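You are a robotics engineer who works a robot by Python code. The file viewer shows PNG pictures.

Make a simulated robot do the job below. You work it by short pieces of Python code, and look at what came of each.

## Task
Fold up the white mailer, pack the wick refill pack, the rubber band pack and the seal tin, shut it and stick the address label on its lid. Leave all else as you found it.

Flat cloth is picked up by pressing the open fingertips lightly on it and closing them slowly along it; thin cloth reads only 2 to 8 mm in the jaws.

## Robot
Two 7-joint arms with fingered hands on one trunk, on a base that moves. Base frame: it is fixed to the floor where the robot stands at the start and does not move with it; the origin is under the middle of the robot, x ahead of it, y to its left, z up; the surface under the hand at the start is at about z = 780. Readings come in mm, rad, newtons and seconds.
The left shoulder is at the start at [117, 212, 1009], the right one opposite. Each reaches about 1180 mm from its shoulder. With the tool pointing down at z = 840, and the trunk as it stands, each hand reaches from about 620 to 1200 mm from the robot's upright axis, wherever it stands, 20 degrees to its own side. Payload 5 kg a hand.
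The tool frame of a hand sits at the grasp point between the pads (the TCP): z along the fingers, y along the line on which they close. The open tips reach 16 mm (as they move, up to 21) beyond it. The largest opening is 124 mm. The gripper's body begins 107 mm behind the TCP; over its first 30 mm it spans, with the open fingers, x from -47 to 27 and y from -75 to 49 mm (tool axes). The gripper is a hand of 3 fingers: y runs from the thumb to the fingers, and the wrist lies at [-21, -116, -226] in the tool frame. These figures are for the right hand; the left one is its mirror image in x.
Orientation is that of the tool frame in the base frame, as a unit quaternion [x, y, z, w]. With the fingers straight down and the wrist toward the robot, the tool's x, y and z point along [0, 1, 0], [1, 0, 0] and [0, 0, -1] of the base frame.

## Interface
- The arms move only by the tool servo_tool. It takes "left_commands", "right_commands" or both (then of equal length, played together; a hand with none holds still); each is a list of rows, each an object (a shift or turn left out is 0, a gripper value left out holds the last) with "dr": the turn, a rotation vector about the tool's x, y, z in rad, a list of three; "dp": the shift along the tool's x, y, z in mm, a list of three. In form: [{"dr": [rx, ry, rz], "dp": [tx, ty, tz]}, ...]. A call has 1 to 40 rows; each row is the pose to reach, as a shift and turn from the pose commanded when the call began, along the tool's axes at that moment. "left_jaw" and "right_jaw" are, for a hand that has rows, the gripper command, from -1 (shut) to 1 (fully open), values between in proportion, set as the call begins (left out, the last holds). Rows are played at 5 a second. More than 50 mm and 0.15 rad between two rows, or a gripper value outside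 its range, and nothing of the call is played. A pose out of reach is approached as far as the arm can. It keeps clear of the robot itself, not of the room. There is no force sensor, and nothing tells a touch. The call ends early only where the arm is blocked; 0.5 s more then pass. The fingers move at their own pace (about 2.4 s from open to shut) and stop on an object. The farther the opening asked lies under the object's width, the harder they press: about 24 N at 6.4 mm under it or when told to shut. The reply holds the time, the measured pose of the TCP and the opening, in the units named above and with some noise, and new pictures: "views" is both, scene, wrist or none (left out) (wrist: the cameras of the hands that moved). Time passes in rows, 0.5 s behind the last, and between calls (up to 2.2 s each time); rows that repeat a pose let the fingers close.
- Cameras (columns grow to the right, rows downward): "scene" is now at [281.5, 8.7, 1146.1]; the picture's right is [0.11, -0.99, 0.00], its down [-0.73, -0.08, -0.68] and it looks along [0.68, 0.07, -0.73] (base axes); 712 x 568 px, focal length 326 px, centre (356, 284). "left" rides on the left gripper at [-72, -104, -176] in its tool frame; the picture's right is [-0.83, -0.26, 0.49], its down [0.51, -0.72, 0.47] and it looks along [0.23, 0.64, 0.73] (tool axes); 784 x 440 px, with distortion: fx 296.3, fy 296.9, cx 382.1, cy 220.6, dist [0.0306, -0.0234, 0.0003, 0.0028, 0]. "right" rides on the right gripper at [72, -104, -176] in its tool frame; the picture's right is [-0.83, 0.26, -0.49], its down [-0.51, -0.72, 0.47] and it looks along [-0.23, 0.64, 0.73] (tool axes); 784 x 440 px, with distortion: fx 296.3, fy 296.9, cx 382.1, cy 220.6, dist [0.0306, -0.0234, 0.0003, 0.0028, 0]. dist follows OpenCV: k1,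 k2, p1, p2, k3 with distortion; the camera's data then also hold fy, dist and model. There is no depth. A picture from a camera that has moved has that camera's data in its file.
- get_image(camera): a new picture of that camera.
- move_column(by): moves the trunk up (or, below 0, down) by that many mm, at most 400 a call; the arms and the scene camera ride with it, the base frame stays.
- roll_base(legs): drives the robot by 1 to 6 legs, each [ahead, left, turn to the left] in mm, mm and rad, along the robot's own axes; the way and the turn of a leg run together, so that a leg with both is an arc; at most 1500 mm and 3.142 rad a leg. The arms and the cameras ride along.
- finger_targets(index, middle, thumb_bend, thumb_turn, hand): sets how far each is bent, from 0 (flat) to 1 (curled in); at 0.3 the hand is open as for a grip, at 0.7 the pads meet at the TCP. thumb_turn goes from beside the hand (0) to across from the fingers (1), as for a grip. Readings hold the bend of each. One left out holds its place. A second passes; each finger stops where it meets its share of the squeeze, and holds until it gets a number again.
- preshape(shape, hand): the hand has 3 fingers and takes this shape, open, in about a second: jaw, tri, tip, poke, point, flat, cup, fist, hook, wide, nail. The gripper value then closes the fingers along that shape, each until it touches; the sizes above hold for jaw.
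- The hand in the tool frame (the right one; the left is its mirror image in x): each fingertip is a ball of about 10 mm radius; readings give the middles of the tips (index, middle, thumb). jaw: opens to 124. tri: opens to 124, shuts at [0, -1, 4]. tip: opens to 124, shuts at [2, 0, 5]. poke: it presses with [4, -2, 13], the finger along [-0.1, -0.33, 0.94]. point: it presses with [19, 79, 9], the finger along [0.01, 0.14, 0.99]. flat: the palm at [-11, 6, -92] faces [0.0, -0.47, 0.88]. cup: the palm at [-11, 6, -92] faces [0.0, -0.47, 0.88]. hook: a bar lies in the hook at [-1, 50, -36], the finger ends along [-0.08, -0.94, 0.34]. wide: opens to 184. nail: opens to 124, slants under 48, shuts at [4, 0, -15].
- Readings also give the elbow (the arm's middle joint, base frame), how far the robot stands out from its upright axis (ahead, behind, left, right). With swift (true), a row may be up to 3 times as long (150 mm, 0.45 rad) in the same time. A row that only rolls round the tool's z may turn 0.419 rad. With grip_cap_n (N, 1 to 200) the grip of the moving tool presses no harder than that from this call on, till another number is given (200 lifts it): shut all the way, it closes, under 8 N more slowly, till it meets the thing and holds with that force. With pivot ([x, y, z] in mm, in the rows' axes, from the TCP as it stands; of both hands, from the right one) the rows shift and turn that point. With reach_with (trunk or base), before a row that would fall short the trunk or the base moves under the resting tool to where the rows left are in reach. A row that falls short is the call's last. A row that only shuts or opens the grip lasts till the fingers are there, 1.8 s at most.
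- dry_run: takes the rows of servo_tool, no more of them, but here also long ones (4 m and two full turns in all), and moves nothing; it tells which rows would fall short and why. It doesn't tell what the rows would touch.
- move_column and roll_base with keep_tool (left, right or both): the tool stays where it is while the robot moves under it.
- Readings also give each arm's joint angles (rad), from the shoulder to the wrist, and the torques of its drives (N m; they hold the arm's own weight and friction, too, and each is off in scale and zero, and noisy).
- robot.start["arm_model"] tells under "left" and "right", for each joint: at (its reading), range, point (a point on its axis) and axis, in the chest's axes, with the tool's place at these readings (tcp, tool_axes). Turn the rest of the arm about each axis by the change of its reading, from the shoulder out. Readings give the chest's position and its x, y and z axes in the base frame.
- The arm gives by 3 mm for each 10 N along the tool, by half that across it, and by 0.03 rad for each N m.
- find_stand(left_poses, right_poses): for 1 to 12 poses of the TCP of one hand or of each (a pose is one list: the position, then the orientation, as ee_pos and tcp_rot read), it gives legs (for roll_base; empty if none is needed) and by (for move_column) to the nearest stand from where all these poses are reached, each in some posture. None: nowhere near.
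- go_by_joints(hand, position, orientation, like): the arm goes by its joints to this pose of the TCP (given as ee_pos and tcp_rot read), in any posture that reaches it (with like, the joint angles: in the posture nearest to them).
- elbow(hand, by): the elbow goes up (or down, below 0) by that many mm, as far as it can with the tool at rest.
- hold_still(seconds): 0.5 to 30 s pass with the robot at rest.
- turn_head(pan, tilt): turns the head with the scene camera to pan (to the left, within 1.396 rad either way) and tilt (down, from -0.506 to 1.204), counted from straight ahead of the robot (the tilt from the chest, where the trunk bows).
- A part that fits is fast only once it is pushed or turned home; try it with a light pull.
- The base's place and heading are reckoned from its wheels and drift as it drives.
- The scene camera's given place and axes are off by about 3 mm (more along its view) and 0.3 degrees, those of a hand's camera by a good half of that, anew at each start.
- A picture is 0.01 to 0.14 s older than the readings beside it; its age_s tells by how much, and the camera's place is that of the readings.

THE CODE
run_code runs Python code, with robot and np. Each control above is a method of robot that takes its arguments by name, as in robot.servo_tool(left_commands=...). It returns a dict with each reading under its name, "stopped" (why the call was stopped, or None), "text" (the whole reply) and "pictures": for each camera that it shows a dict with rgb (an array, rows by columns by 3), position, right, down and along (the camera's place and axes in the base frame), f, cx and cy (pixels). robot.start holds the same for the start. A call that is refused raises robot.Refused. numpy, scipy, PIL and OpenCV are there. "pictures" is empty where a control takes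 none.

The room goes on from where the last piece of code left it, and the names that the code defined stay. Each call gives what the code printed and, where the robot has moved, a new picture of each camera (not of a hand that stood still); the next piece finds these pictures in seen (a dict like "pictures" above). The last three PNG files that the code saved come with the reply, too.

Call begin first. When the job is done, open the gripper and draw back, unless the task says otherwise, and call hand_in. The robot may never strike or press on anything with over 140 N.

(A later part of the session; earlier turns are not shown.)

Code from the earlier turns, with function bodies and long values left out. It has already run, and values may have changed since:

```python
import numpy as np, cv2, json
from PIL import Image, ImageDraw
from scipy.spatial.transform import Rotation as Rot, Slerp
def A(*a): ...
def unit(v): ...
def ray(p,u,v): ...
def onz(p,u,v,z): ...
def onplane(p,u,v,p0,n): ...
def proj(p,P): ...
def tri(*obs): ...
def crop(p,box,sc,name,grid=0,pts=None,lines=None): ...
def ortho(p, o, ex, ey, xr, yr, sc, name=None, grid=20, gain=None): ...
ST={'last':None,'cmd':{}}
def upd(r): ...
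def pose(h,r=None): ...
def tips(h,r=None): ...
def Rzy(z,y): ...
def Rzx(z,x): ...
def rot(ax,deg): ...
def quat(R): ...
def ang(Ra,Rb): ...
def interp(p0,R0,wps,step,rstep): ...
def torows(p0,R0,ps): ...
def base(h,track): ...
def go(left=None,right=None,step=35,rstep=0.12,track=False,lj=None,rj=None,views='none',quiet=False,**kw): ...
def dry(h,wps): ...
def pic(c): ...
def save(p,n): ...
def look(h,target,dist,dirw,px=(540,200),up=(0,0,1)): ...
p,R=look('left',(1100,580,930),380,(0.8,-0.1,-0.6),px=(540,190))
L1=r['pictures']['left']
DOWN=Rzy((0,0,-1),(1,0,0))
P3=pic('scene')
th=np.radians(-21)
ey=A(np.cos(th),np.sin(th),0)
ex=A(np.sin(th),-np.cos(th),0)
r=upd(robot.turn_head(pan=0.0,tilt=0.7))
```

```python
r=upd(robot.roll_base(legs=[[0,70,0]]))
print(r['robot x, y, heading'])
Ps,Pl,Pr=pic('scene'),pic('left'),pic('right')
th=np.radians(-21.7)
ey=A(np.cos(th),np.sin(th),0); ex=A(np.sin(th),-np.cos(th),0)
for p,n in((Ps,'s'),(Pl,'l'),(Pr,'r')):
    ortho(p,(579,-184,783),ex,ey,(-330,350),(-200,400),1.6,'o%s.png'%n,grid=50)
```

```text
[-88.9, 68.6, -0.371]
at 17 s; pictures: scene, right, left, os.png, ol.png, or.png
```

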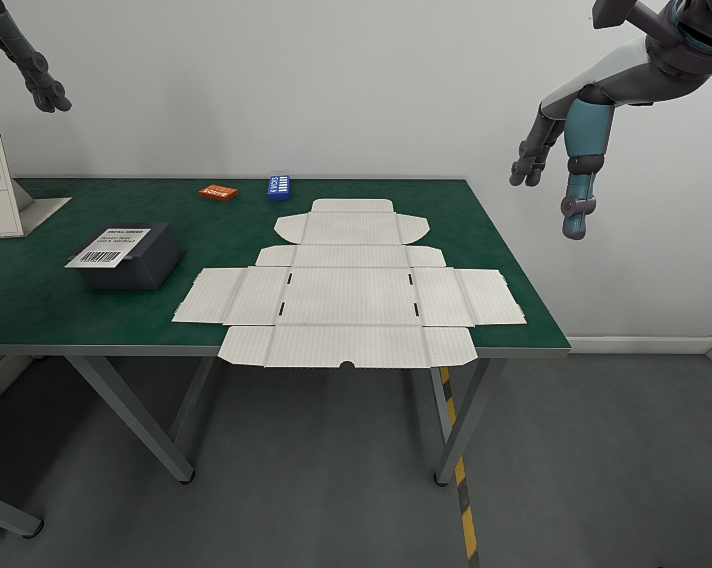

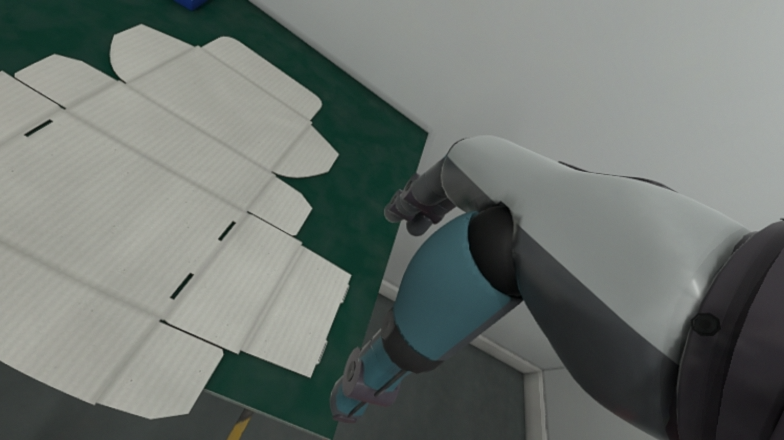

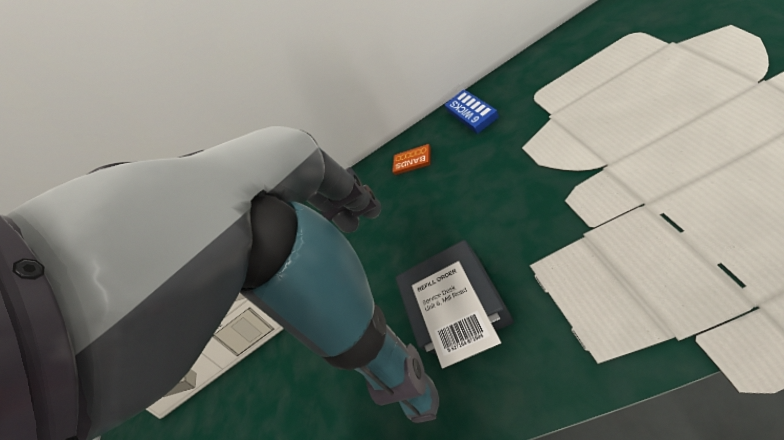

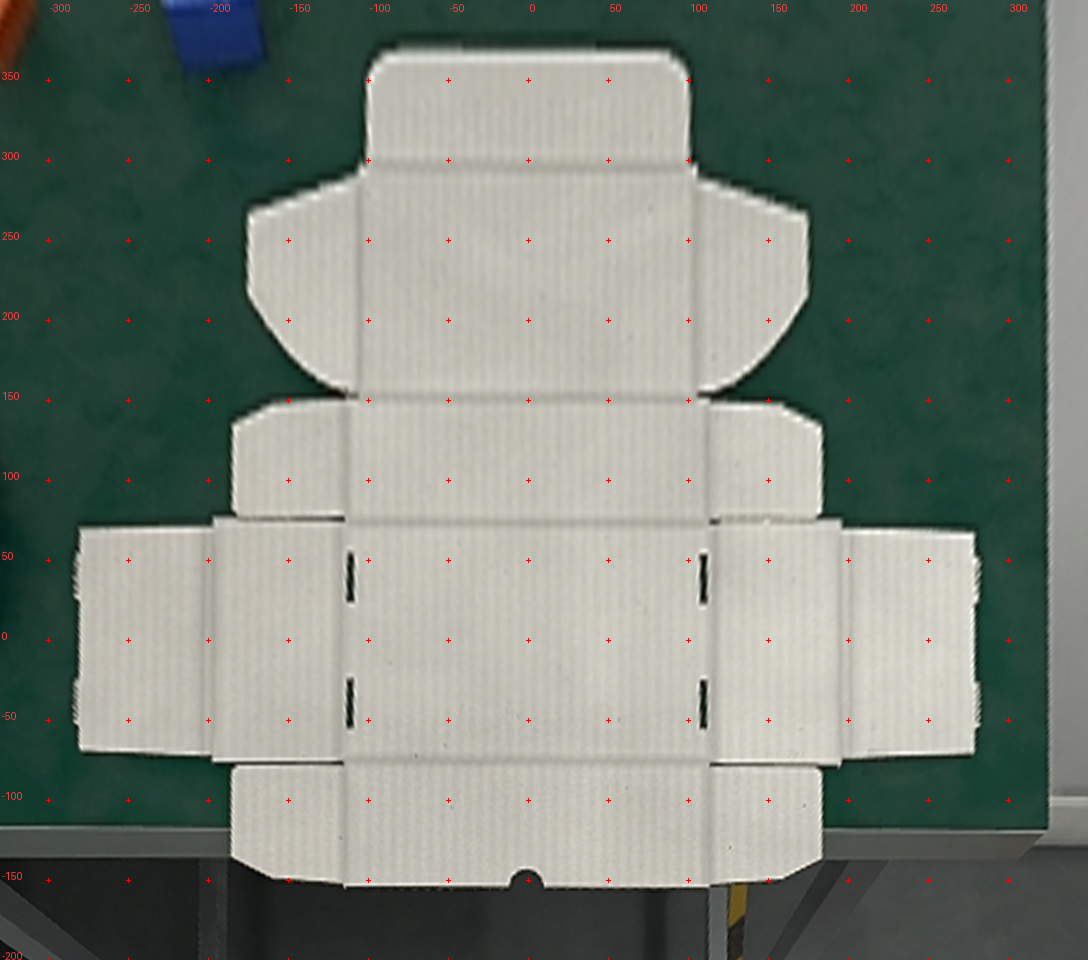

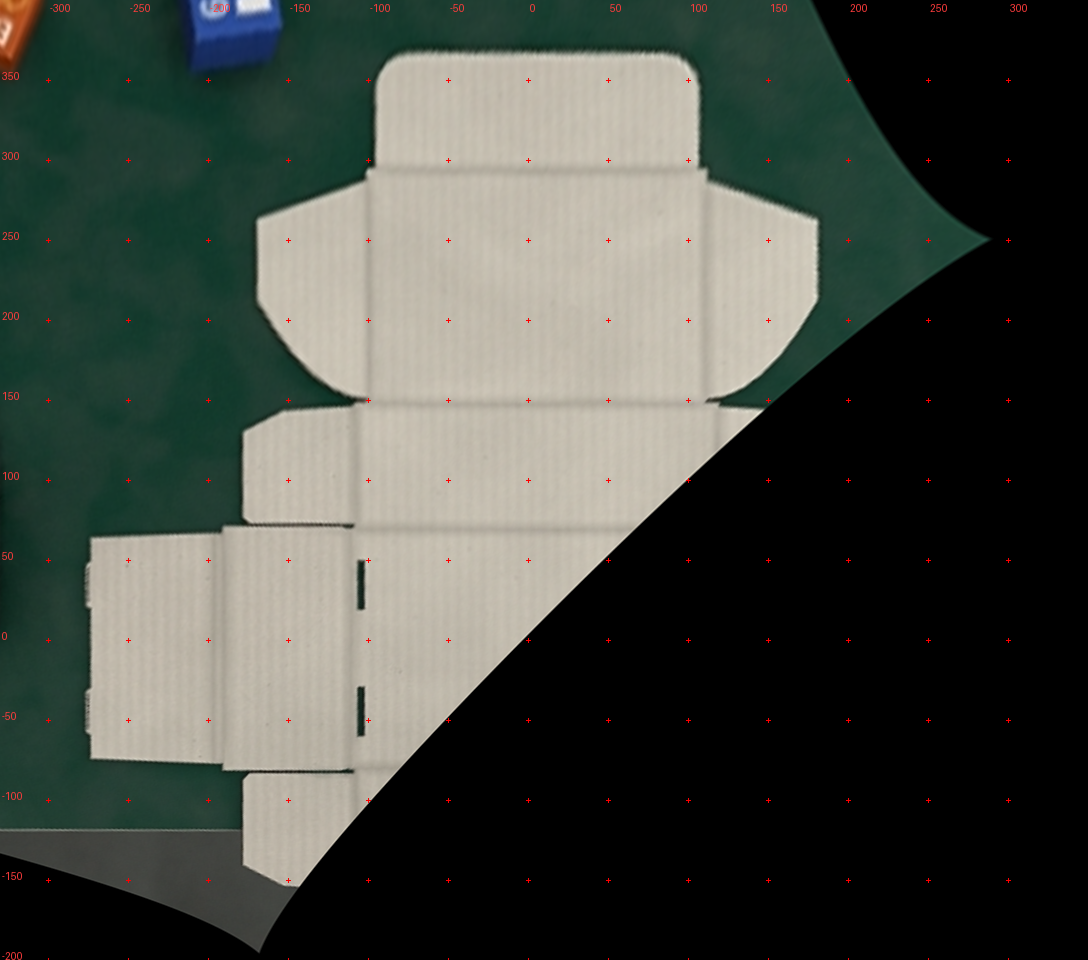

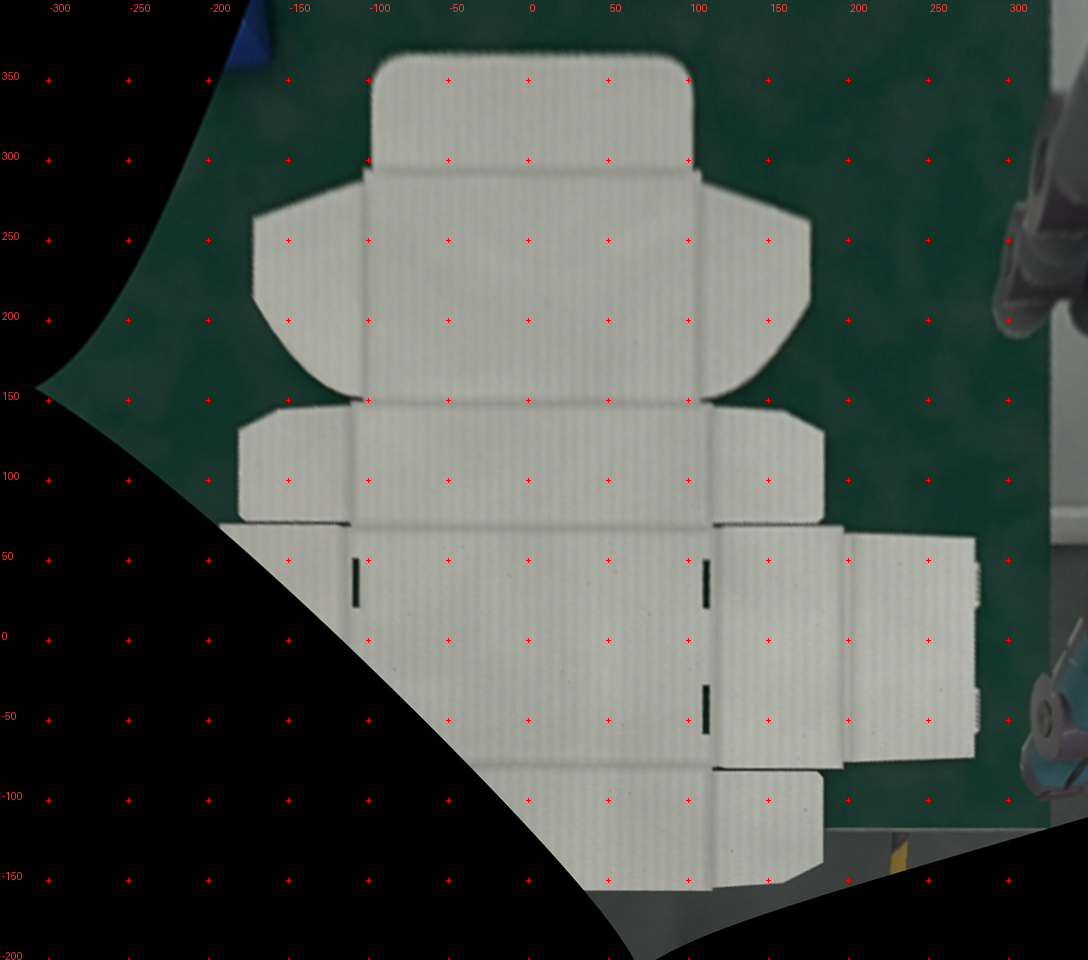

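```python
lib = r'''
_th=np.radians(-21.7)
TF={'R':np.array([[np.sin(_th),np.cos(_th),0],[-np.cos(_th),np.sin(_th),0],[0,0,1]]),'O':A(579,-184,780)}
def toT(p): return (A(p)-TF['O'])@TF['R']
def toB(p): return A(p)@TF['R'].T+TF['O']
def pose(h,r=None):
    r=r or ST['last']
    return toT(r[h+'_ee_pos']), TF['R'].T@Rot.from_quat(r[h+'_tcp_rot']).as_matrix()
CAL={c:np.zeros(6) for c in('scene','left','right')}
def calib(q,c6):
    q=dict(q); M=np.stack([q['right0'],q['down0'],q['along0']],1)
    q['position']=q['position0']+M@c6[:3]; M=M@Rot.from_rotvec(c6[3:]).as_matrix()
    q['right'],q['down'],q['along']=M.T; return q
def cv(p,c):
    q=dict(p); q['cam']=c; q['position0']=toT(p['position'])
    M=np.stack([A(p[k])@TF['R'] for k in('right','down','along')],1)
    U,_,Vt=np.linalg.svd(M); M=U@Vt
    q['right0'],q['down0'],q['along0']=M.T
    return calib(q,CAL[c])
def pic(c):
    r=robot.get_image(camera=c); return cv(r['pictures'][c],c)
def sn(c): return cv(seen[c],c)
def top(p,xr,yr,sc,name,z=2,grid=20,gain=None): return ortho(p,(0,0,z),(1,0,0),(0,1,0),xr,yr,sc,name,grid,gain)
def gbj(h,p,R,like=None):
    kw={} if like is None else {'like':[float(x) for x in like]}
    r=upd(robot.go_by_joints(hand=h,position=[float(x) for x in toB(p)],orientation=quat(TF['R']@R),**kw)); ST['cmd'].pop(h,None)
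    print(h,pose(h)[0],r['stopped'],r[h+'_joint angles']); return r
DOWN=Rzy((0,0,-1),(0,1,0))
def status():
    r=ST['last']
    for h in('left','right'):
        print(h,pose(h)[0],r[h+'_shape'],r[h+'_bend'],'q',r[h+'_joint angles'],'elbow',toT(r[h+'_elbow']))
        print('  tips',tips(h).round(1).tolist())
'''
open('lib2.py','w').write(lib); exec(lib)
VIEWS=[cv(Ps,'scene'),cv(Pl,'left'),cv(Pr,'right')]
status()
print(toT(ST['last']['chest position']))
for dl,dr in [(((-200,60,200),rot((0,0,1),0)@DOWN),((200,60,200),DOWN)),
              (((-230,180,200),rot((0,0,1),-40)@rot((1,0,0),-10)@DOWN),((230,180,200),rot((0,0,1),40)@rot((1,0,0),-10)@DOWN)),
              (((-180,-20,110),rot((0,0,1),-15)@rot((1,0,0),-10)@DOWN),((180,-20,110),rot((0,0,1),15)@rot((1,0,0),-10)@DOWN))]:
    print(dry('left',[dl])); print(dry('right',[dr]))
```

```text
left [-388.38   -9.58  283.9 ] jaw [0.3, 0.3, 0.3, 0.97] q [2.011, 1.115, -0.578, 1.937, 1.276, -1.824, 0.6] elbow [-621.31 -364.89  203.6 ]
  tips [[-379.9, 60.9, 279.7], [-405.0, 61.9, 279.0], [-387.2, -81.5, 281.7]]
right [250.61 -36.64 192.1 ] jaw [0.3, 0.3, 0.3, 0.97] q [1.918, 0.949, -0.665, 2.208, -1.99, 1.873, -2.199] elbow [ 599.44 -298.73  156.5 ]
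  tips [[241.0, 33.7, 188.1], [266.3, 35.5, 187.4], [250.8, -108.3, 190.0]]
[  12.3  -606.97  245.  ]
every row is in reach
left fingertips at the last pose, as now bent (base frame): [[772.0, -55.0, 975.0], [782.0, -32.0, 974.0], [642.0, 6.0, 977.0]]
every row is in reach
right fingertips at the last pose, as now bent (base frame): [[630.0, -412.0, 976.0], [622.0, -435.0, 975.0], [494.0, -367.0, 978.0]]
every row is in reach
left fingertips at the last pose, as now bent (base frame): [[856.0, -102.0, 963.0], [879.0, -91.0, 961.0], [798.0, 26.0, 989.0]]
right hand would fall short: row 1 (row 1: joint 7 at its end (1 is at the shoulder); short by 34.0 mm and 0.105 rad; another posture of the arm reaches the last pose; with reach_with the robot looks for a place from which the rows are in reach)
right fingertips at the last pose, as now bent (base frame): [[724.0, -436.0, 964.0], [733.0, -459.0, 963.0], [594.0, -488.0, 991.0]]
every row is in reach
left fingertips at the last pose, as now bent (base frame): [[677.0, -58.0, 873.0], [693.0, -38.0, 871.0], [570.0, 33.0, 899.0]]
every row is in reach
right fingertips at the last pose, as now bent (base frame): [[564.0, -345.0, 874.0], [562.0, -370.0, 873.0], [423.0, -337.0, 901.0]]
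at 17 s; pictures: scene
```

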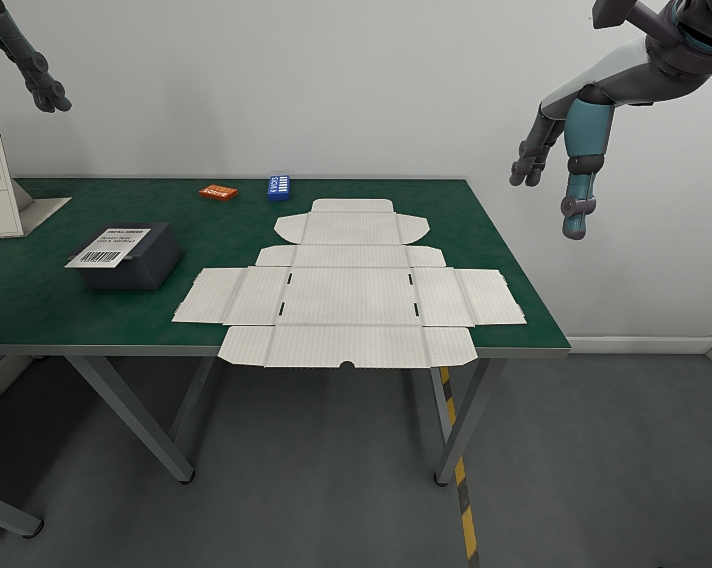

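```python
lib = r'''
from scipy.optimize import least_squares
AM={h:{k:np.array(v,float) for k,v in robot.start['arm_model'][h].items()} for h in('left','right')}
def chest(r=None):
    r=r or ST['last']; return toT(r['chest position']), TF['R'].T@np.array(r['chest axes']).T
def _rv(a,t):
    K=np.array([[0,-a[2],a[1]],[a[2],0,-a[0]],[-a[1],a[0],0]]); return np.eye(3)+np.sin(t)*K+(1-np.cos(t))*K@K
def fk(h,q,ch=None):
    m=AM[h]; c,C=ch or chest(); R=C.copy(); t=c.copy(); pts=[]; axs=[]
    for i in range(7):
        a=unit(m['axis'][i]); P=m['point'][i]; pts.append(R@P+t); axs.append(R@a)
        Ri=_rv(a,q[i]-m['at'][i]); t=t+R@(P-Ri@P); R=R@Ri
    return R@m['tcp']+t, R@m['tool_axes'].T, np.array(pts), np.array(axs)
def ik(h,p,R,q0=None,ch=None,w=0.02,margin=0.05):
    m=AM[h]; q0=A(ST['last'][h+'_joint angles'] if q0 is None else q0); ch=ch or chest()
    lo,hi=m['range'][:,0]+margin,m['range'][:,1]-margin
    def f(q):
        pp,RR,_,_=fk(h,q,ch); return np.r_[(pp-p)/100,3*Rot.from_matrix(R.T@RR).as_rotvec(),w*(q-q0)]
    s=least_squares(f,np.clip(q0,lo+1e-4,hi-1e-4),bounds=(lo,hi))
    e=f(s.x); return s.x,np.linalg.norm(e[:3])*100,np.linalg.norm(e[3:6])/3
def torq_force(h,tau,r=None):
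    r=r or ST['last']; p,R,pts,axs=fk(h,r[h+'_joint angles'],chest(r))
    J=np.cross(axs,(p-pts)/1000); return np.linalg.lstsq(J,tau,rcond=None)[0]
'''
open('lib3.py','w').write(lib); exec(lib)
for h in('left','right'):
    p,R,pts,axs=fk(h,ST['last'][h+'_joint angles']); print(p-pose(h)[0],ang(R,pose(h)[1])); print(pts)
r=upd(robot.move_column(by=180)); print(r['text']); print(chest())
status()
```

```text
[-1.08 -0.13 -0.16] 0.0016812487565038097
[[-115.68 -592.26  232.11]
 [-199.48 -592.68  232.07]
 [-328.66 -532.26  216.  ]
 [-621.52 -366.4   203.19]
 [-571.88 -274.05  304.49]
 [-408.69 -126.53  508.89]
 [-409.2   -93.27  465.07]]
[0.09 1.19 0.36] 0.0013115919305440498
[[ 140.23 -590.98  232.24]
 [ 223.93 -590.56  232.28]
 [ 340.26 -511.34  203.76]
 [ 598.48 -300.2   157.7 ]
 [ 504.75 -231.05  245.31]
 [ 272.28 -151.41  417.87]
 [ 272.18 -118.27  373.99]]
t: 20.0
left_ee_pos: [713.4, 180.0, 1243.1]
left_tcp_rot: [0.824, 0.566, 0.001, 0.002]
left_gripper_width: 123.7
left_shape: jaw
left_bend: [0.3, 0.3, 0.3, 0.97]
left_fingertips: [[-9.3, 70.4, 4.4], [15.8, 71.7, 5.2], [-0.4, -71.9, 2.0]]
left_joint angles: [1.782, 0.955, -0.426, 1.848, 1.127, -1.934, 0.511]
left_joint torques: [34.73, 8.62, 12.72, 1.2, -0.47, 1.02, 0.34]
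left_elbow: [470.6, 482.2, 1126.0]
right_ee_pos: [452.5, -404.3, 1151.5]
right_tcp_rot: [0.826, 0.563, -0.001, 0.0]
right_gripper_width: 123.6
right_shape: jaw
right_bend: [0.3, 0.3, 0.3, 0.97]
right_fingertips: [[9.3, 70.4, 4.0], [-16.0, 72.1, 4.7], [0.1, -71.7, 2.1]]
right_joint angles: [1.866, 0.958, -0.803, 2.119, -1.983, 1.791, -2.218]
right_joint torques: [29.09, 5.44, 14.87, 0.57, -0.53, -0.64, 0.37]
right_elbow: [49.9, -618.5, 1138.2]
trunk travel left (down, up): [-383.0, 181.0]
robot x, y, heading: [-88.8, 68.8, -0.371]
stands out: [797.0, 276.0, 689.0, 682.0]
chest position: [-23.4, 40.1, 1196.6]
chest axes: [[0.7986, -0.3134, -0.5139], [0.3653, 0.9309, -0.0001], [0.4784, -0.1876, 0.8578]]
head pan, tilt: [0.0, 0.7]
(array([  14.52, -642.57,  416.6 ]), array([[-0.  , -1.  , -0.  ],
       [ 0.86, -0.  ,  0.51],
       [-0.51, -0.  ,  0.86]]))
left [-387.9    -9.71  463.1 ] jaw [0.3, 0.3, 0.3, 0.97] q [1.782, 0.955, -0.426, 1.848, 1.127, -1.934, 0.511] elbow [-578.91 -347.04  346.  ]
  tips [[-379.4, 60.8, 459.0], [-404.5, 61.8, 458.2], [-386.7, -81.6, 460.8]]
right [251.46 -36.08 371.5 ] jaw [0.3, 0.3, 0.3, 0.97] q [1.866, 0.958, -0.803, 2.119, -1.983, 1.791, -2.218] elbow [ 599.34 -330.95  358.2 ]
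  tips [[241.9, 34.3, 367.4], [267.1, 36.1, 366.7], [251.7, -107.8, 369.5]]
at 20 s; pictures: scene, right, left
```

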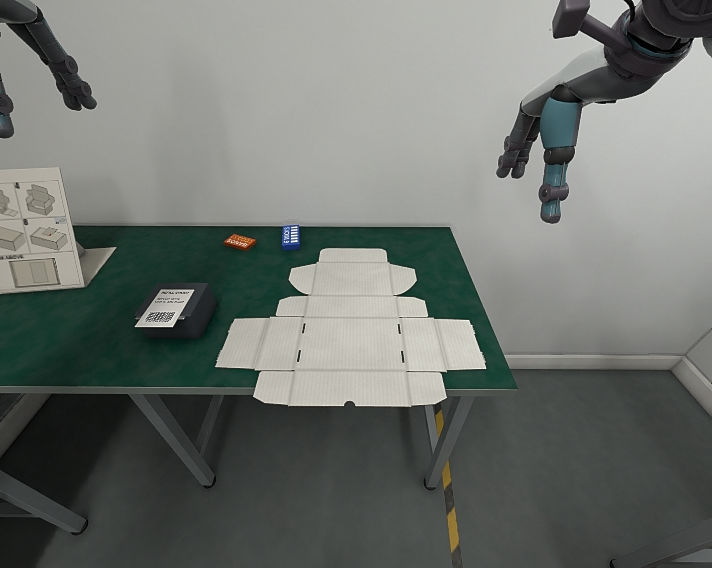

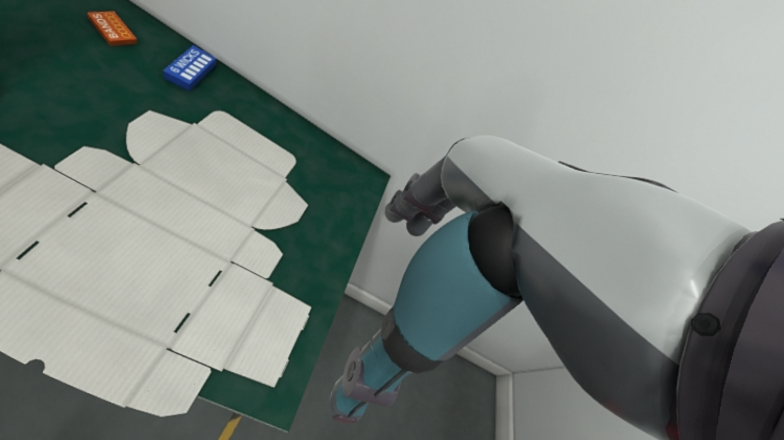

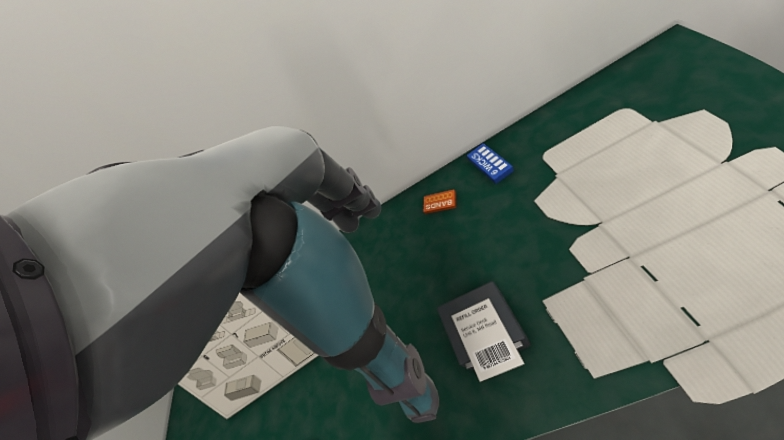

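```python
VIEWS+=[pic('scene'),pic('left'),pic('right')]
q,e1,e2=ik('right',A(300,0,330),DOWN,q0=ST['last']['left_joint angles']); print(q,e1,e2)
r=gbj('right',A(300,0,330),DOWN,like=q)
Z=(0,0,1);X=(1,0,0);Y=(0,1,0)
MX=np.diag([-1.,1,1])
def mir(p,R): return MX@A(p), MX@R@MX
for dl in [((-200,60,200),DOWN),((-230,200,200),rot(Z,-40)@rot(X,-15)@DOWN),((-180,-20,110),rot(Z,-15)@rot(X,-10)@DOWN),((-200,60,170),rot(Z,35)@rot(X,-25)@DOWN)]:
    r=go(left=[dl],right=[mir(*dl)],step=45,rstep=0.14)
    upd(robot.hold_still(seconds=0.7))
    VIEWS+=[pic('left'),pic('right')]
    status()
```

```text
[ 1.58  0.88 -0.51  2.05  0.99 -1.83  0.72] 0.004498713294182804 1.9235608645591227e-05
right [299.14  -0.64 329.5 ] None [1.859, 1.068, -0.92, 2.053, 1.145, -1.599, 0.845]
left at [-201.39   59.56  200.1 ] err [-1.39 -0.44  0.1 ] aerr 0.010 w 123.8 t 29.6
right at [200.04  59.59 199.3 ] err [ 0.04 -0.41 -0.7 ] aerr 0.002 w 123.7 t 29.6
left [-201.52   59.61  200.2 ] jaw [0.3, 0.3, 0.3, 0.97] q [1.571, 0.82, -0.834, 1.962, 0.82, -1.587, 0.838] elbow [-531.05 -321.54  250.2 ]
  tips [[-192.7, 130.1, 195.6], [-217.8, 131.2, 195.0], [-200.7, -12.3, 198.3]]
right [200.01  59.68 199.3 ] jaw [0.3, 0.3, 0.3, 0.97] q [1.721, 0.857, -1.04, 1.969, 0.876, -1.513, 0.956] elbow [ 568.34 -305.51  295.6 ]
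  tips [[190.8, 130.1, 195.4], [216.1, 131.8, 194.8], [199.8, -12.0, 197.0]]
left at [-230.93  199.77  196.9 ] err [-0.93 -0.23 -3.1 ] aerr 0.008 w 123.8 t 32.5
right at [231.16 202.09 199.7 ] err [ 1.16  2.09 -0.3 ] aerr 0.009 w 123.7 t 32.5
left [-231.19  199.88  196.5 ] jaw [0.3, 0.3, 0.3, 0.97] q [1.822, 0.567, -0.913, 1.171, 1.232, -1.539, -0.246] elbow [-430.67 -222.72  309.9 ]
  tips [[-180.6, 244.8, 174.4], [-199.1, 261.9, 173.2], [-276.3, 146.3, 212.9]]
right [230.94 201.57 200.2 ] jaw [0.3, 0.3, 0.3, 0.97] q [1.892, 0.586, -1.061, 1.185, 1.323, -1.473, -0.18] elbow [ 462.73 -215.37  334.7 ]
  tips [[180.6, 246.9, 178.5], [199.1, 264.3, 177.2], [275.8, 148.0, 216.4]]
left at [-178.79  -20.24  110.5 ] err [ 1.21 -0.24  0.5 ] aerr 0.008 w 123.8 t 34.9
right at [179.46 -20.93 113.  ] err [-0.54 -0.93  3.  ] aerr 0.003 w 123.7 t 34.9
left [-177.8  -19.2  110. ] jaw [0.3, 0.3, 0.3, 0.97] q [1.454, 0.874, -0.885, 2.037, 0.967, -1.51, 0.67] elbow [-549.05 -356.36  226.7 ]
  tips [[-151.0, 44.6, 93.6], [-175.0, 52.2, 92.5], [-195.9, -88.0, 120.4]]
right [179.48 -19.63 110.9 ] jaw [0.3, 0.3, 0.3, 0.97] q [1.621, 0.899, -1.098, 2.039, 1.014, -1.438, 0.775] elbow [ 578.06 -333.72  273.7 ]
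  tips [[152.7, 44.1, 94.3], [176.8, 52.2, 93.2], [197.8, -88.1, 121.8]]
left at [-201.43   60.19  170.8 ] err [-1.43  0.19  0.8 ] aerr 0.009 w 123.8 t 38.2
right at [202.42  58.49 169.6 ] err [ 2.42 -1.51 -0.4 ] aerr 0.010 w 123.7 t 38.2
left [-201.34   60.22  170.8 ] jaw [0.3, 0.3, 0.3, 0.97] q [1.74, 0.73, -1.005, 1.676, 1.101, -1.873, 1.363] elbow [-493.02 -270.24  289.  ]
  tips [[-229.4, 116.2, 137.0], [-250.5, 102.5, 135.9], [-163.0, 6.5, 199.4]]
right [202.46  58.4  169.9 ] jaw [0.3, 0.3, 0.3, 0.97] q [1.78, 0.724, -1.073, 1.693, 1.127, -1.845, 1.422] elbow [ 519.03 -258.94  299.4 ]
  tips [[230.4, 114.9, 137.1], [251.9, 101.6, 135.7], [164.7, 4.2, 197.7]]
at 39 s; pictures: scene, right, left
```

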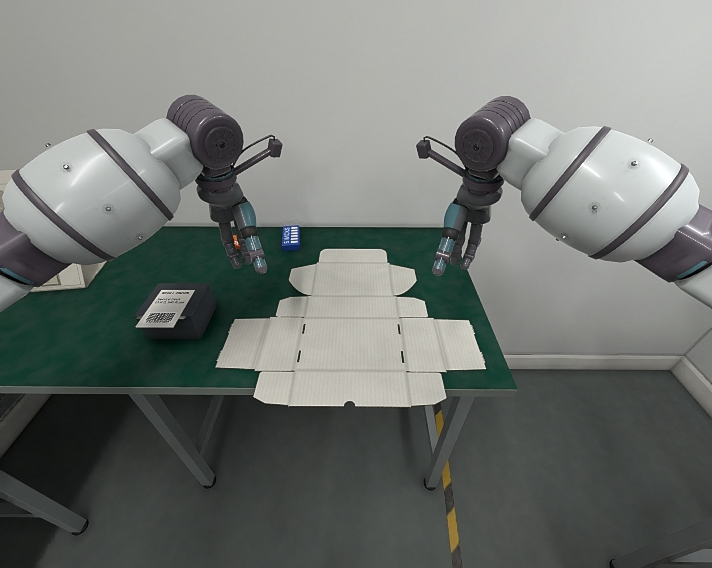

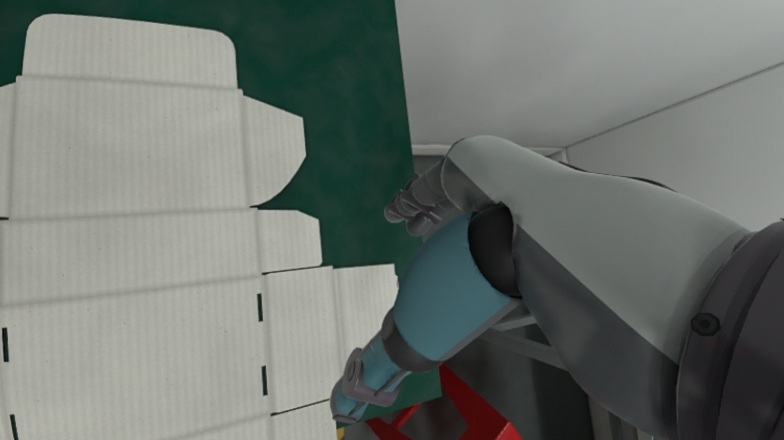

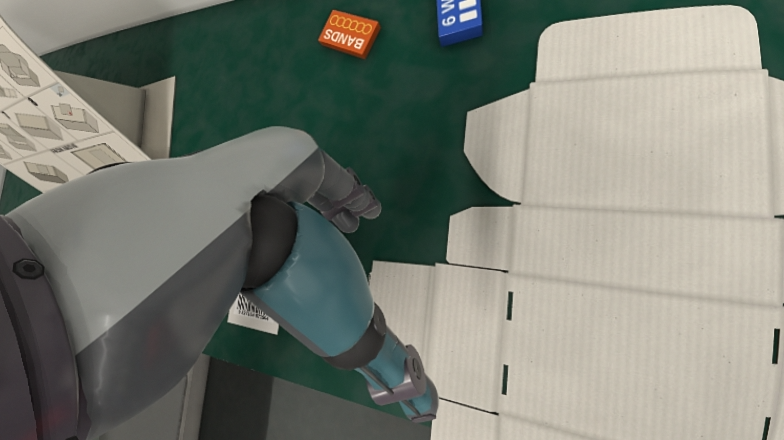

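```python
from scipy.ndimage import map_coordinates, gaussian_filter
# outline edges (right half), each: name, p0, p1 (outward normal on the right of p0->p1), offset is a free parameter
E=[('tuckend',(80,371.5),(0,371.5)),('tuckside',(100.5,304),(100.5,350)),('dustslant',(168,269),(115,287)),('dusttip',(174,221),(174,262)),
('earend',(183,84),(183,130)),('eartop',(155,148),(135,149.5)),('innerb',(272,68.8),(205,71.3)),('innerend',(278,-20),(278,20)),('innerf',(205,-71.3),(272,-68.8)),
('earend',(183,-108),(183,-84)),('front',(16,-152),(108,-152)),('tab',(281.5,29),(281.5,49)),('tab',(281.5,-49),(281.5,-29)),
('sloti',(107.5,28),(107.5,50)),('sloto',(112,50),(112,28)),('sloti',(107.5,-50),(107.5,-28)),('sloto',(112,-28),(112,-50))]
names=sorted(set(e[0] for e in E)); SP=[]
for n,a,b in E:
    a=A(a);b=A(b); d=unit(b-a); nn=A(d[1],-d[0])
    for t in np.linspace(0,1,max(3,int(np.linalg.norm(b-a)/8))):
        for s in(1,-1): SP.append((names.index(n),(a+(b-a)*t)*A(s,1),nn*A(s,1)))
SI=np.array([s[0] for s in SP]); SPp=np.array([s[1] for s in SP]); SN=np.array([s[2] for s in SP])
cams=['scene','left','right']
def unpack(x): return {c:x[6*i:6*i+6] for i,c in enumerate(cams)},x[18:23],x[23:]
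def model(x,v):
    cal,b,off=unpack(x); q=calib(v,cal[v['cam']]); R2=rot(Z,np.degrees(b[2]))[:2,:2]
    P=(SPp+SN*off[SI][:,None])@R2.T+b[:2]; N=SN@R2.T
    facing=((q['position'][:2]-P)*N).sum(1)>0
    P3=np.c_[P,b[3]+np.where(facing,0,b[4])]; return q,P3,np.c_[N,0*N[:,0]]
def detect(x,v,rng):
    q,P,N=model(x,v); uv=proj(q,P); T=np.cross(N,Z); tv=proj(q,P+T)-uv; tv/=np.linalg.norm(tv,axis=1)[:,None]
    nv=np.c_[tv[:,1],-tv[:,0]]; nv*=np.sign(((proj(q,P+N)-uv)*nv).sum(1))[:,None]
    g=v['rgb'].astype(float); red=g[...,0]; out=[]
    ss=np.arange(-rng,rng+.01,.25)
    for i in range(len(P)):
        if not(10<uv[i,0]<red.shape[1]-10 and 10<uv[i,1]<red.shape[0]-10): continue
        if (P[i]-q['position'])@q['along']<50: continue
        pts=uv[i]+ss[:,None]*nv[i]; pr=map_coordinates(red,[pts[:,1],pts[:,0]],order=1)
        d=-np.gradient(gaussian_filter(pr,2)); k=d.argmax()
        if pr[:k+1].max()<140 or pr[k:].min()>75 or k<2 or k>len(ss)-3: continue
        dd=d[k-1]-2*d[k]+d[k+1]; s=ss[k]+.25*(0.5*(d[k-1]-d[k+1])/dd)
        out.append((i,*(uv[i]+s*nv[i]),*nv[i]))
    return np.array(out)
x=np.zeros(23+len(names)); x[18:23]=[1,-4,0,0,2]
for it,rng in enumerate([7,5,3,2.5]):
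    D=[detect(x,v,rng) for v in VIEWS]
    def res(x):
        o=[]
        for v,d in zip(VIEWS,D):
            q,P,N=model(x,v); uv=proj(q,P[d[:,0].astype(int)]); o.append(((uv-d[:,1:3])*d[:,3:5]).sum(1))
        pri=np.r_[x[:18]/np.tile([3,3,3,.006,.006,.006],3),x[23:]/3]*1.0
        return np.r_[np.concatenate(o),pri]
    s=least_squares(res,x,loss='soft_l1',f_scale=0.5,x_scale='jac'); x=s.x
    rr=res(x); print(len(rr),np.median(abs(rr)),[len(d) for d in D])
cal,b,off=unpack(x)
for c in cams: print(c,cal[c][:3],np.degrees(cal[c][3:]))
print(b,np.degrees(b[2])); print(dict(zip(names,off.round(2))))
k=0
for v,d in zip(VIEWS,D): print(v['cam'],np.median(abs(rr[k:k+len(d)])).round(2),end='; '); k+=len(d)
```

```text
1535 0.24920725037902453 [169, 102, 124, 170, 105, 139, 86, 81, 105, 108, 69, 91, 75, 80]
1537 0.24082744841094195 [174, 102, 124, 174, 106, 139, 85, 81, 106, 103, 76, 87, 70, 79]
1527 0.24739874779754137 [174, 102, 124, 174, 106, 139, 85, 81, 106, 104, 70, 87, 68, 76]
1524 0.2533212742545032 [174, 102, 124, 174, 106, 139, 85, 81, 106, 103, 69, 87, 67, 76]
scene [ 6.02  3.58 -0.  ] [ 0.23 -0.21 -0.24]
left [-0.12  0.59  0.7 ] [-0.2  -0.01 -0.12]
right [ 2.76  0.98 -0.46] [ 0.24 -0.16 -0.19]
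[ 3.35 -4.73  0.    4.19  0.47] 0.18169514537427203
{'dustslant': np.float64(0.79), 'dusttip': np.float64(0.35), 'earend': np.float64(0.21), 'eartop': np.float64(0.07), 'front': np.float64(0.05), 'innerb': np.float64(0.3), 'innerend': np.float64(-0.35), 'innerf': np.float64(0.07), 'sloti': np.float64(-0.11), 'sloto': np.float64(0.15), 'tab': np.float64(-1.11), 'tuckend': np.float64(-1.15), 'tuckside': np.float64(0.05)}
scene 0.1; left 0.57; right 0.27; scene 0.13; left 0.4; right 0.39; left 0.19; right 0.58; left 0.35; right 0.33; left 0.54; right 0.73; left 0.21; right 0.27;
at 39 s; pictures: none, as the robot has not moved
```

```python
for c in cams: CAL[c]=cal[c].copy()
BX0=b.copy()
r=go(left=[((-330,0,300),DOWN)],step=45)
Ps=pic('scene'); print(Ps['position'],Ps['along'])
tgt=Ps['position']+A(-60,330,-200)
Rr=rot(X,25)@rot(Z,90)@rot(X,40)@DOWN
print(tgt,Rr); print(dry('right',[(tgt,Rr)]))
```

```text
left at [-331.54   -2.03  299.9 ] err [-1.54 -2.03 -0.1 ] aerr 0.003 w 123.8 t 41.5
[  19.2  -475.13  566.36] [-0.01  0.77 -0.64]
[ -40.8  -145.13  366.36] [[-0.   -0.77 -0.64]
 [-0.91 -0.27  0.32]
 [-0.42  0.58 -0.69]]
every row is in reach
right fingertips at the last pose, as now bent (base frame): [[457.0, -29.0, 1183.0], [479.0, -36.0, 1193.0], [459.0, -149.0, 1104.0]]
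at 42 s; pictures: scene, left
```

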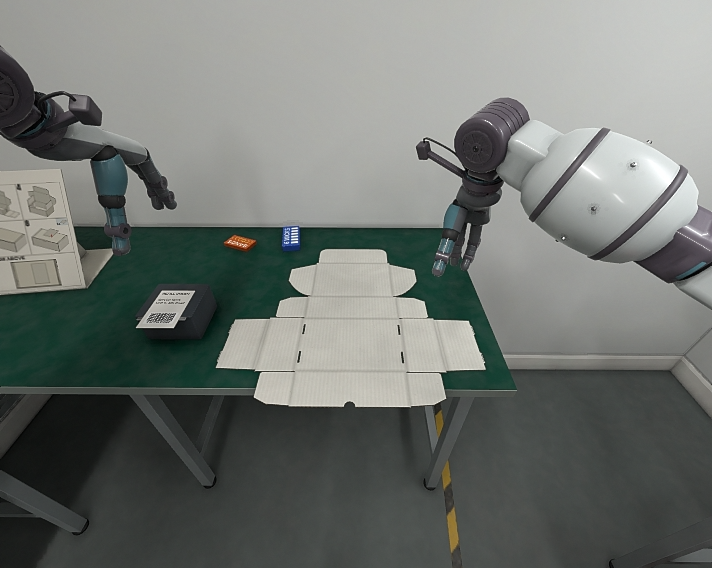

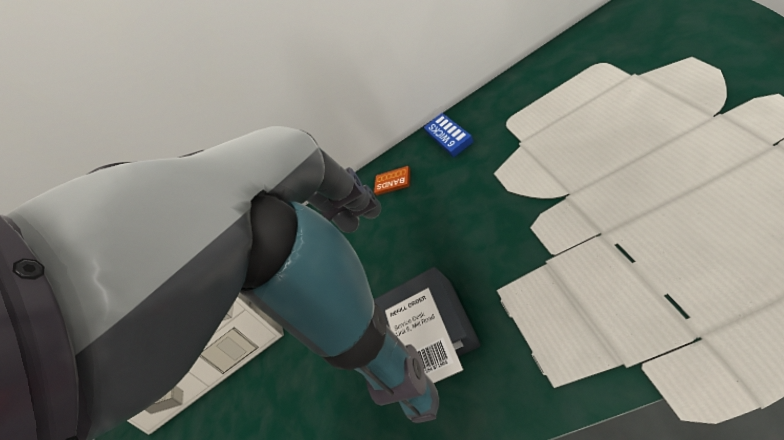

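```python
tgt=Ps['position']+A(-30,250,-190)
r=go(right=[(tgt,Rr)],step=45)
def handview(h='right',sc=2.2):
    P=pic('scene'); p,R=pose(h)
    im=ortho(P,p,R[:,1],-R[:,2],(-130,150),(-30,190),sc,None,20)
    d=ImageDraw.Draw(im); d.text((300,20),ST['last'][h+'_shape']+str(ST['last'][h+'_bend'])+'\n'+str(ST['last'][h+'_fingertips']),fill=(0,0,255))
    for t in ST['last'][h+'_fingertips']:
        u,v=(t[1]+130)*sc,(190+t[2])*sc; d.ellipse([u-10*sc,v-10*sc,u+10*sc,v+10*sc],outline=(255,255,0))
    return im
def sheet(ims,nc,name):
    w,h=max(i.width for i in ims),max(i.height for i in ims); S=Image.new('RGB',(w*nc,h*(-(-len(ims)//nc))))
    for k,i in enumerate(ims): S.paste(i,(k%nc*w,k//nc*h))
    S.save(name)
def shape(h,s):
    r=upd(robot.preshape(shape=s,hand=h)); return r
def jaw(h,v,n=1,**kw):
    r=upd(robot.servo_tool(**{h+'_commands':[{}]*n,h+'_jaw':float(v)},**kw)); return r
def fing(h,**kw):
    return upd(robot.finger_targets(hand=h,**kw))
ims=[handview()]
jaw('right',-1,8); ims.append(handview())
jaw('right',1,8)
for s in('poke','point','flat','hook','nail'):
    shape('right',s); upd(robot.hold_still(seconds=1)); ims.append(handview())
jaw('right',-0.3,8); ims.append(handview())
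jaw('right',-1,8); ims.append(handview())
sheet(ims[:4],2,'a.png'); sheet(ims[4:],2,'b.png')
```

```text
right at [ -11.24 -222.74  377.3 ] err [-0.44  2.39  0.94] aerr 0.006 w 123.7 t 46.3
at 74 s; pictures: scene, right, a.png, b.png
```

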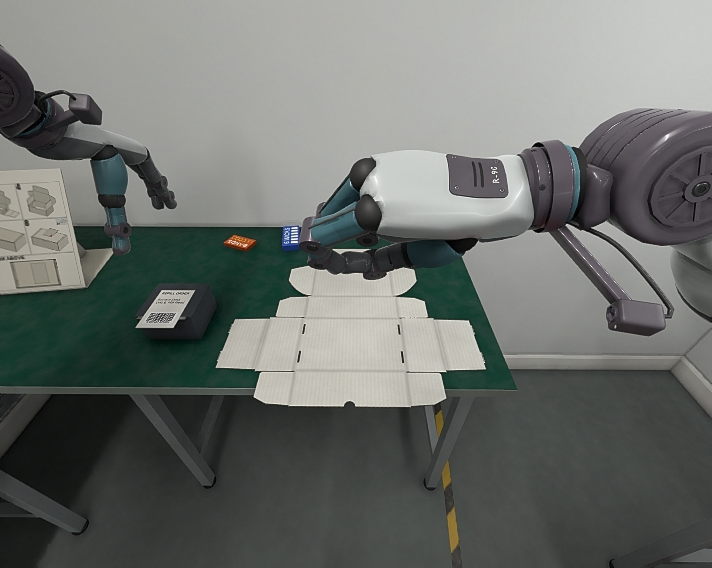

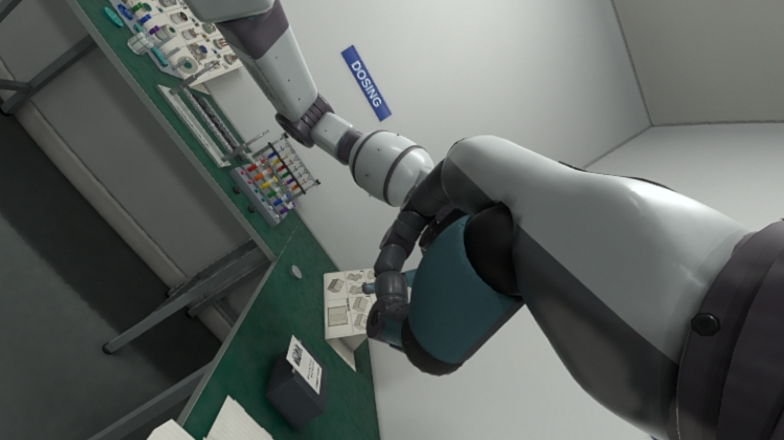

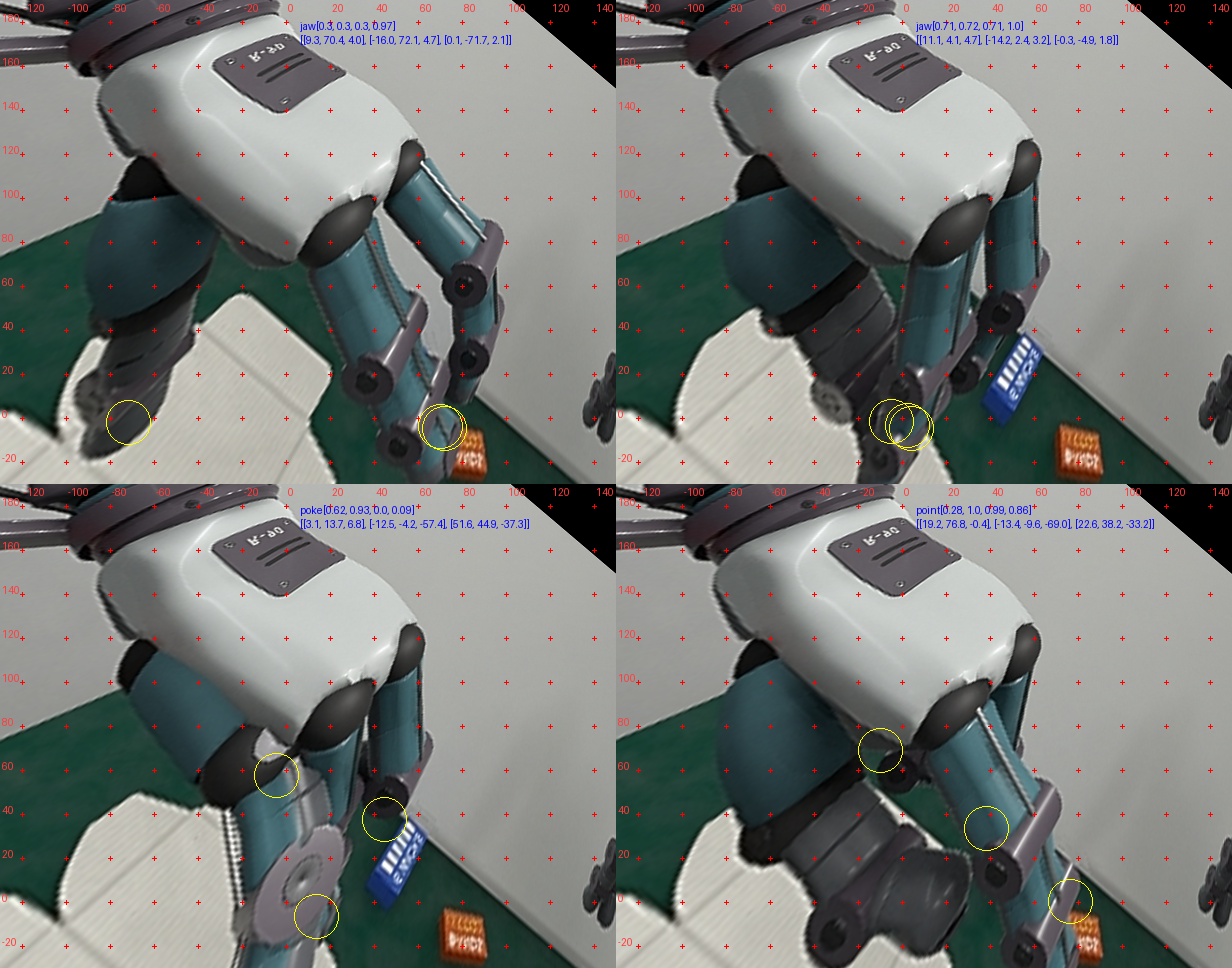

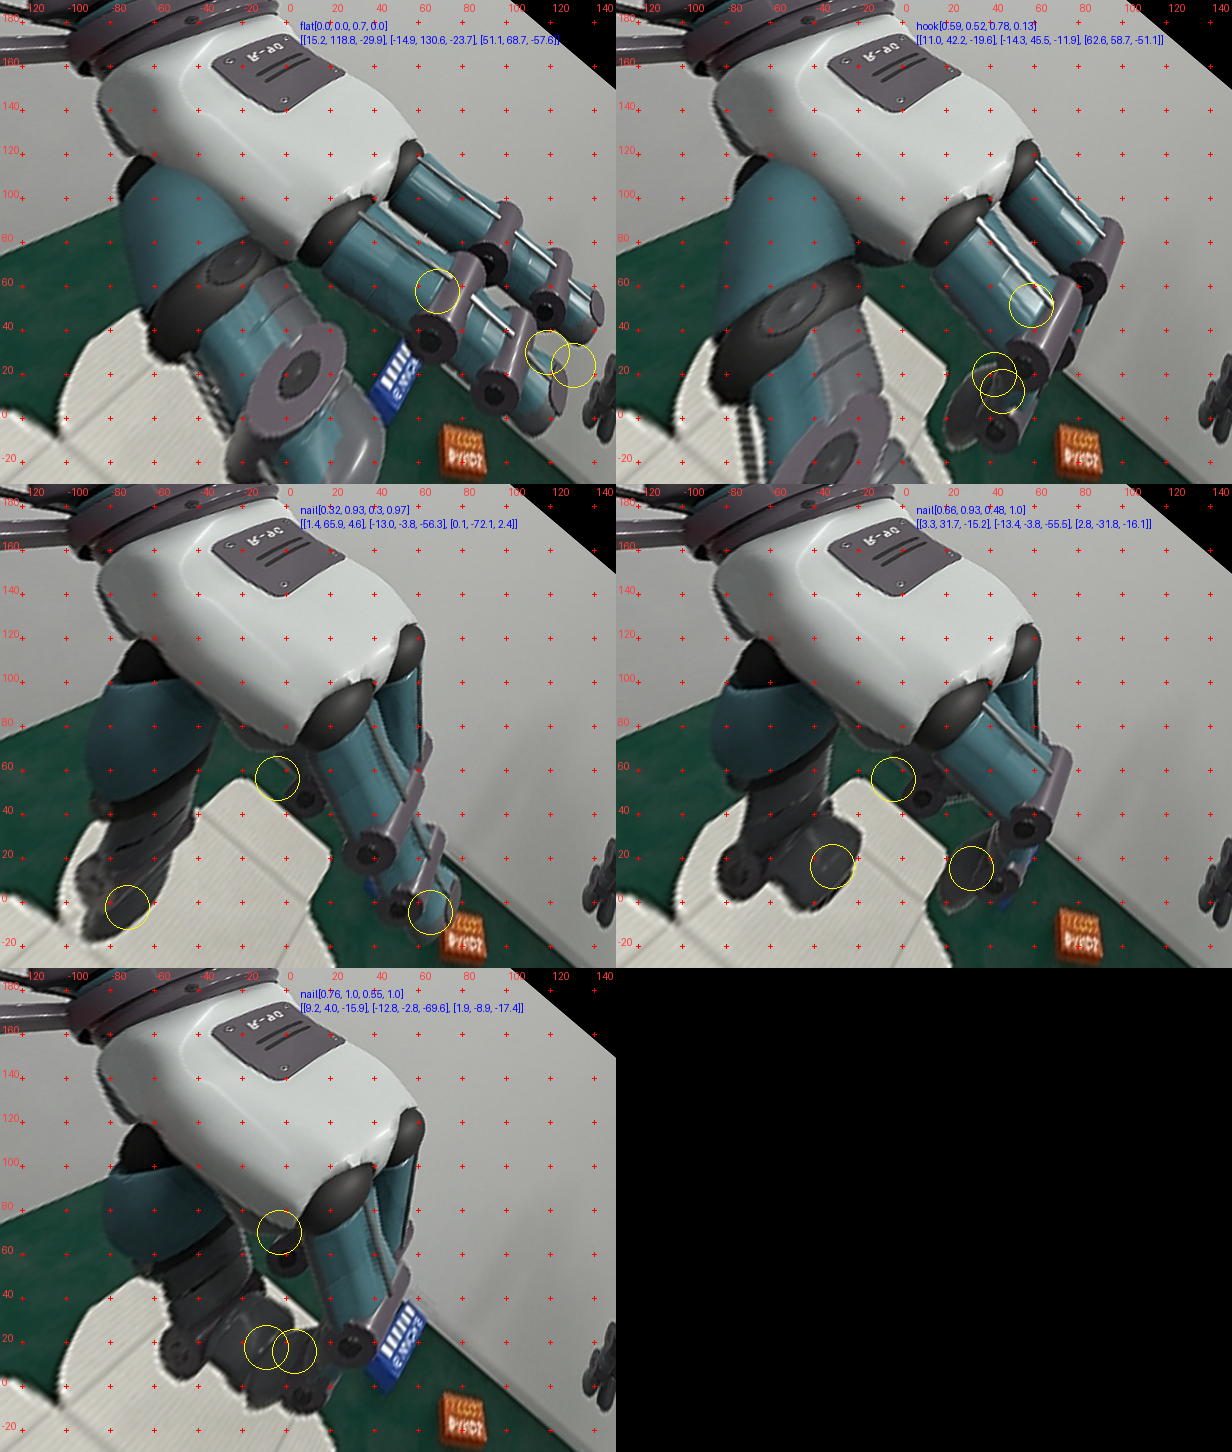

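```python
shape('right','jaw')
tgt=Ps['position']+A(-30,260,-190)
Rr=rot(X,-33)@rot(Z,90)@rot(X,30)@DOWN
print(dry('right',[(tgt,Rr)]))
r=go(right=[(tgt,Rr)],step=45)
ims=[handview()]
jaw('right',-1,8); ims.append(handview())
jaw('right',1,8)
for s in('poke','point','flat','tip','nail'):
    shape('right',s); upd(robot.hold_still(seconds=1)); ims.append(handview())
jaw('right',-0.5,8); ims.append(handview())
sheet(ims[:4],2,'a.png'); sheet(ims[4:],2,'b.png')
```

```text
every row is in reach
right fingertips at the last pose, as now bent (base frame): [[414.0, -39.0, 1186.0], [433.0, -46.0, 1173.0], [340.0, -141.0, 1125.0]]
right at [ -11.75 -216.05  376.9 ] err [-0.94 -0.92  0.54] aerr 0.004 w 116.2 t 79.4
at 105 s; pictures: scene, right, a.png, b.png
```

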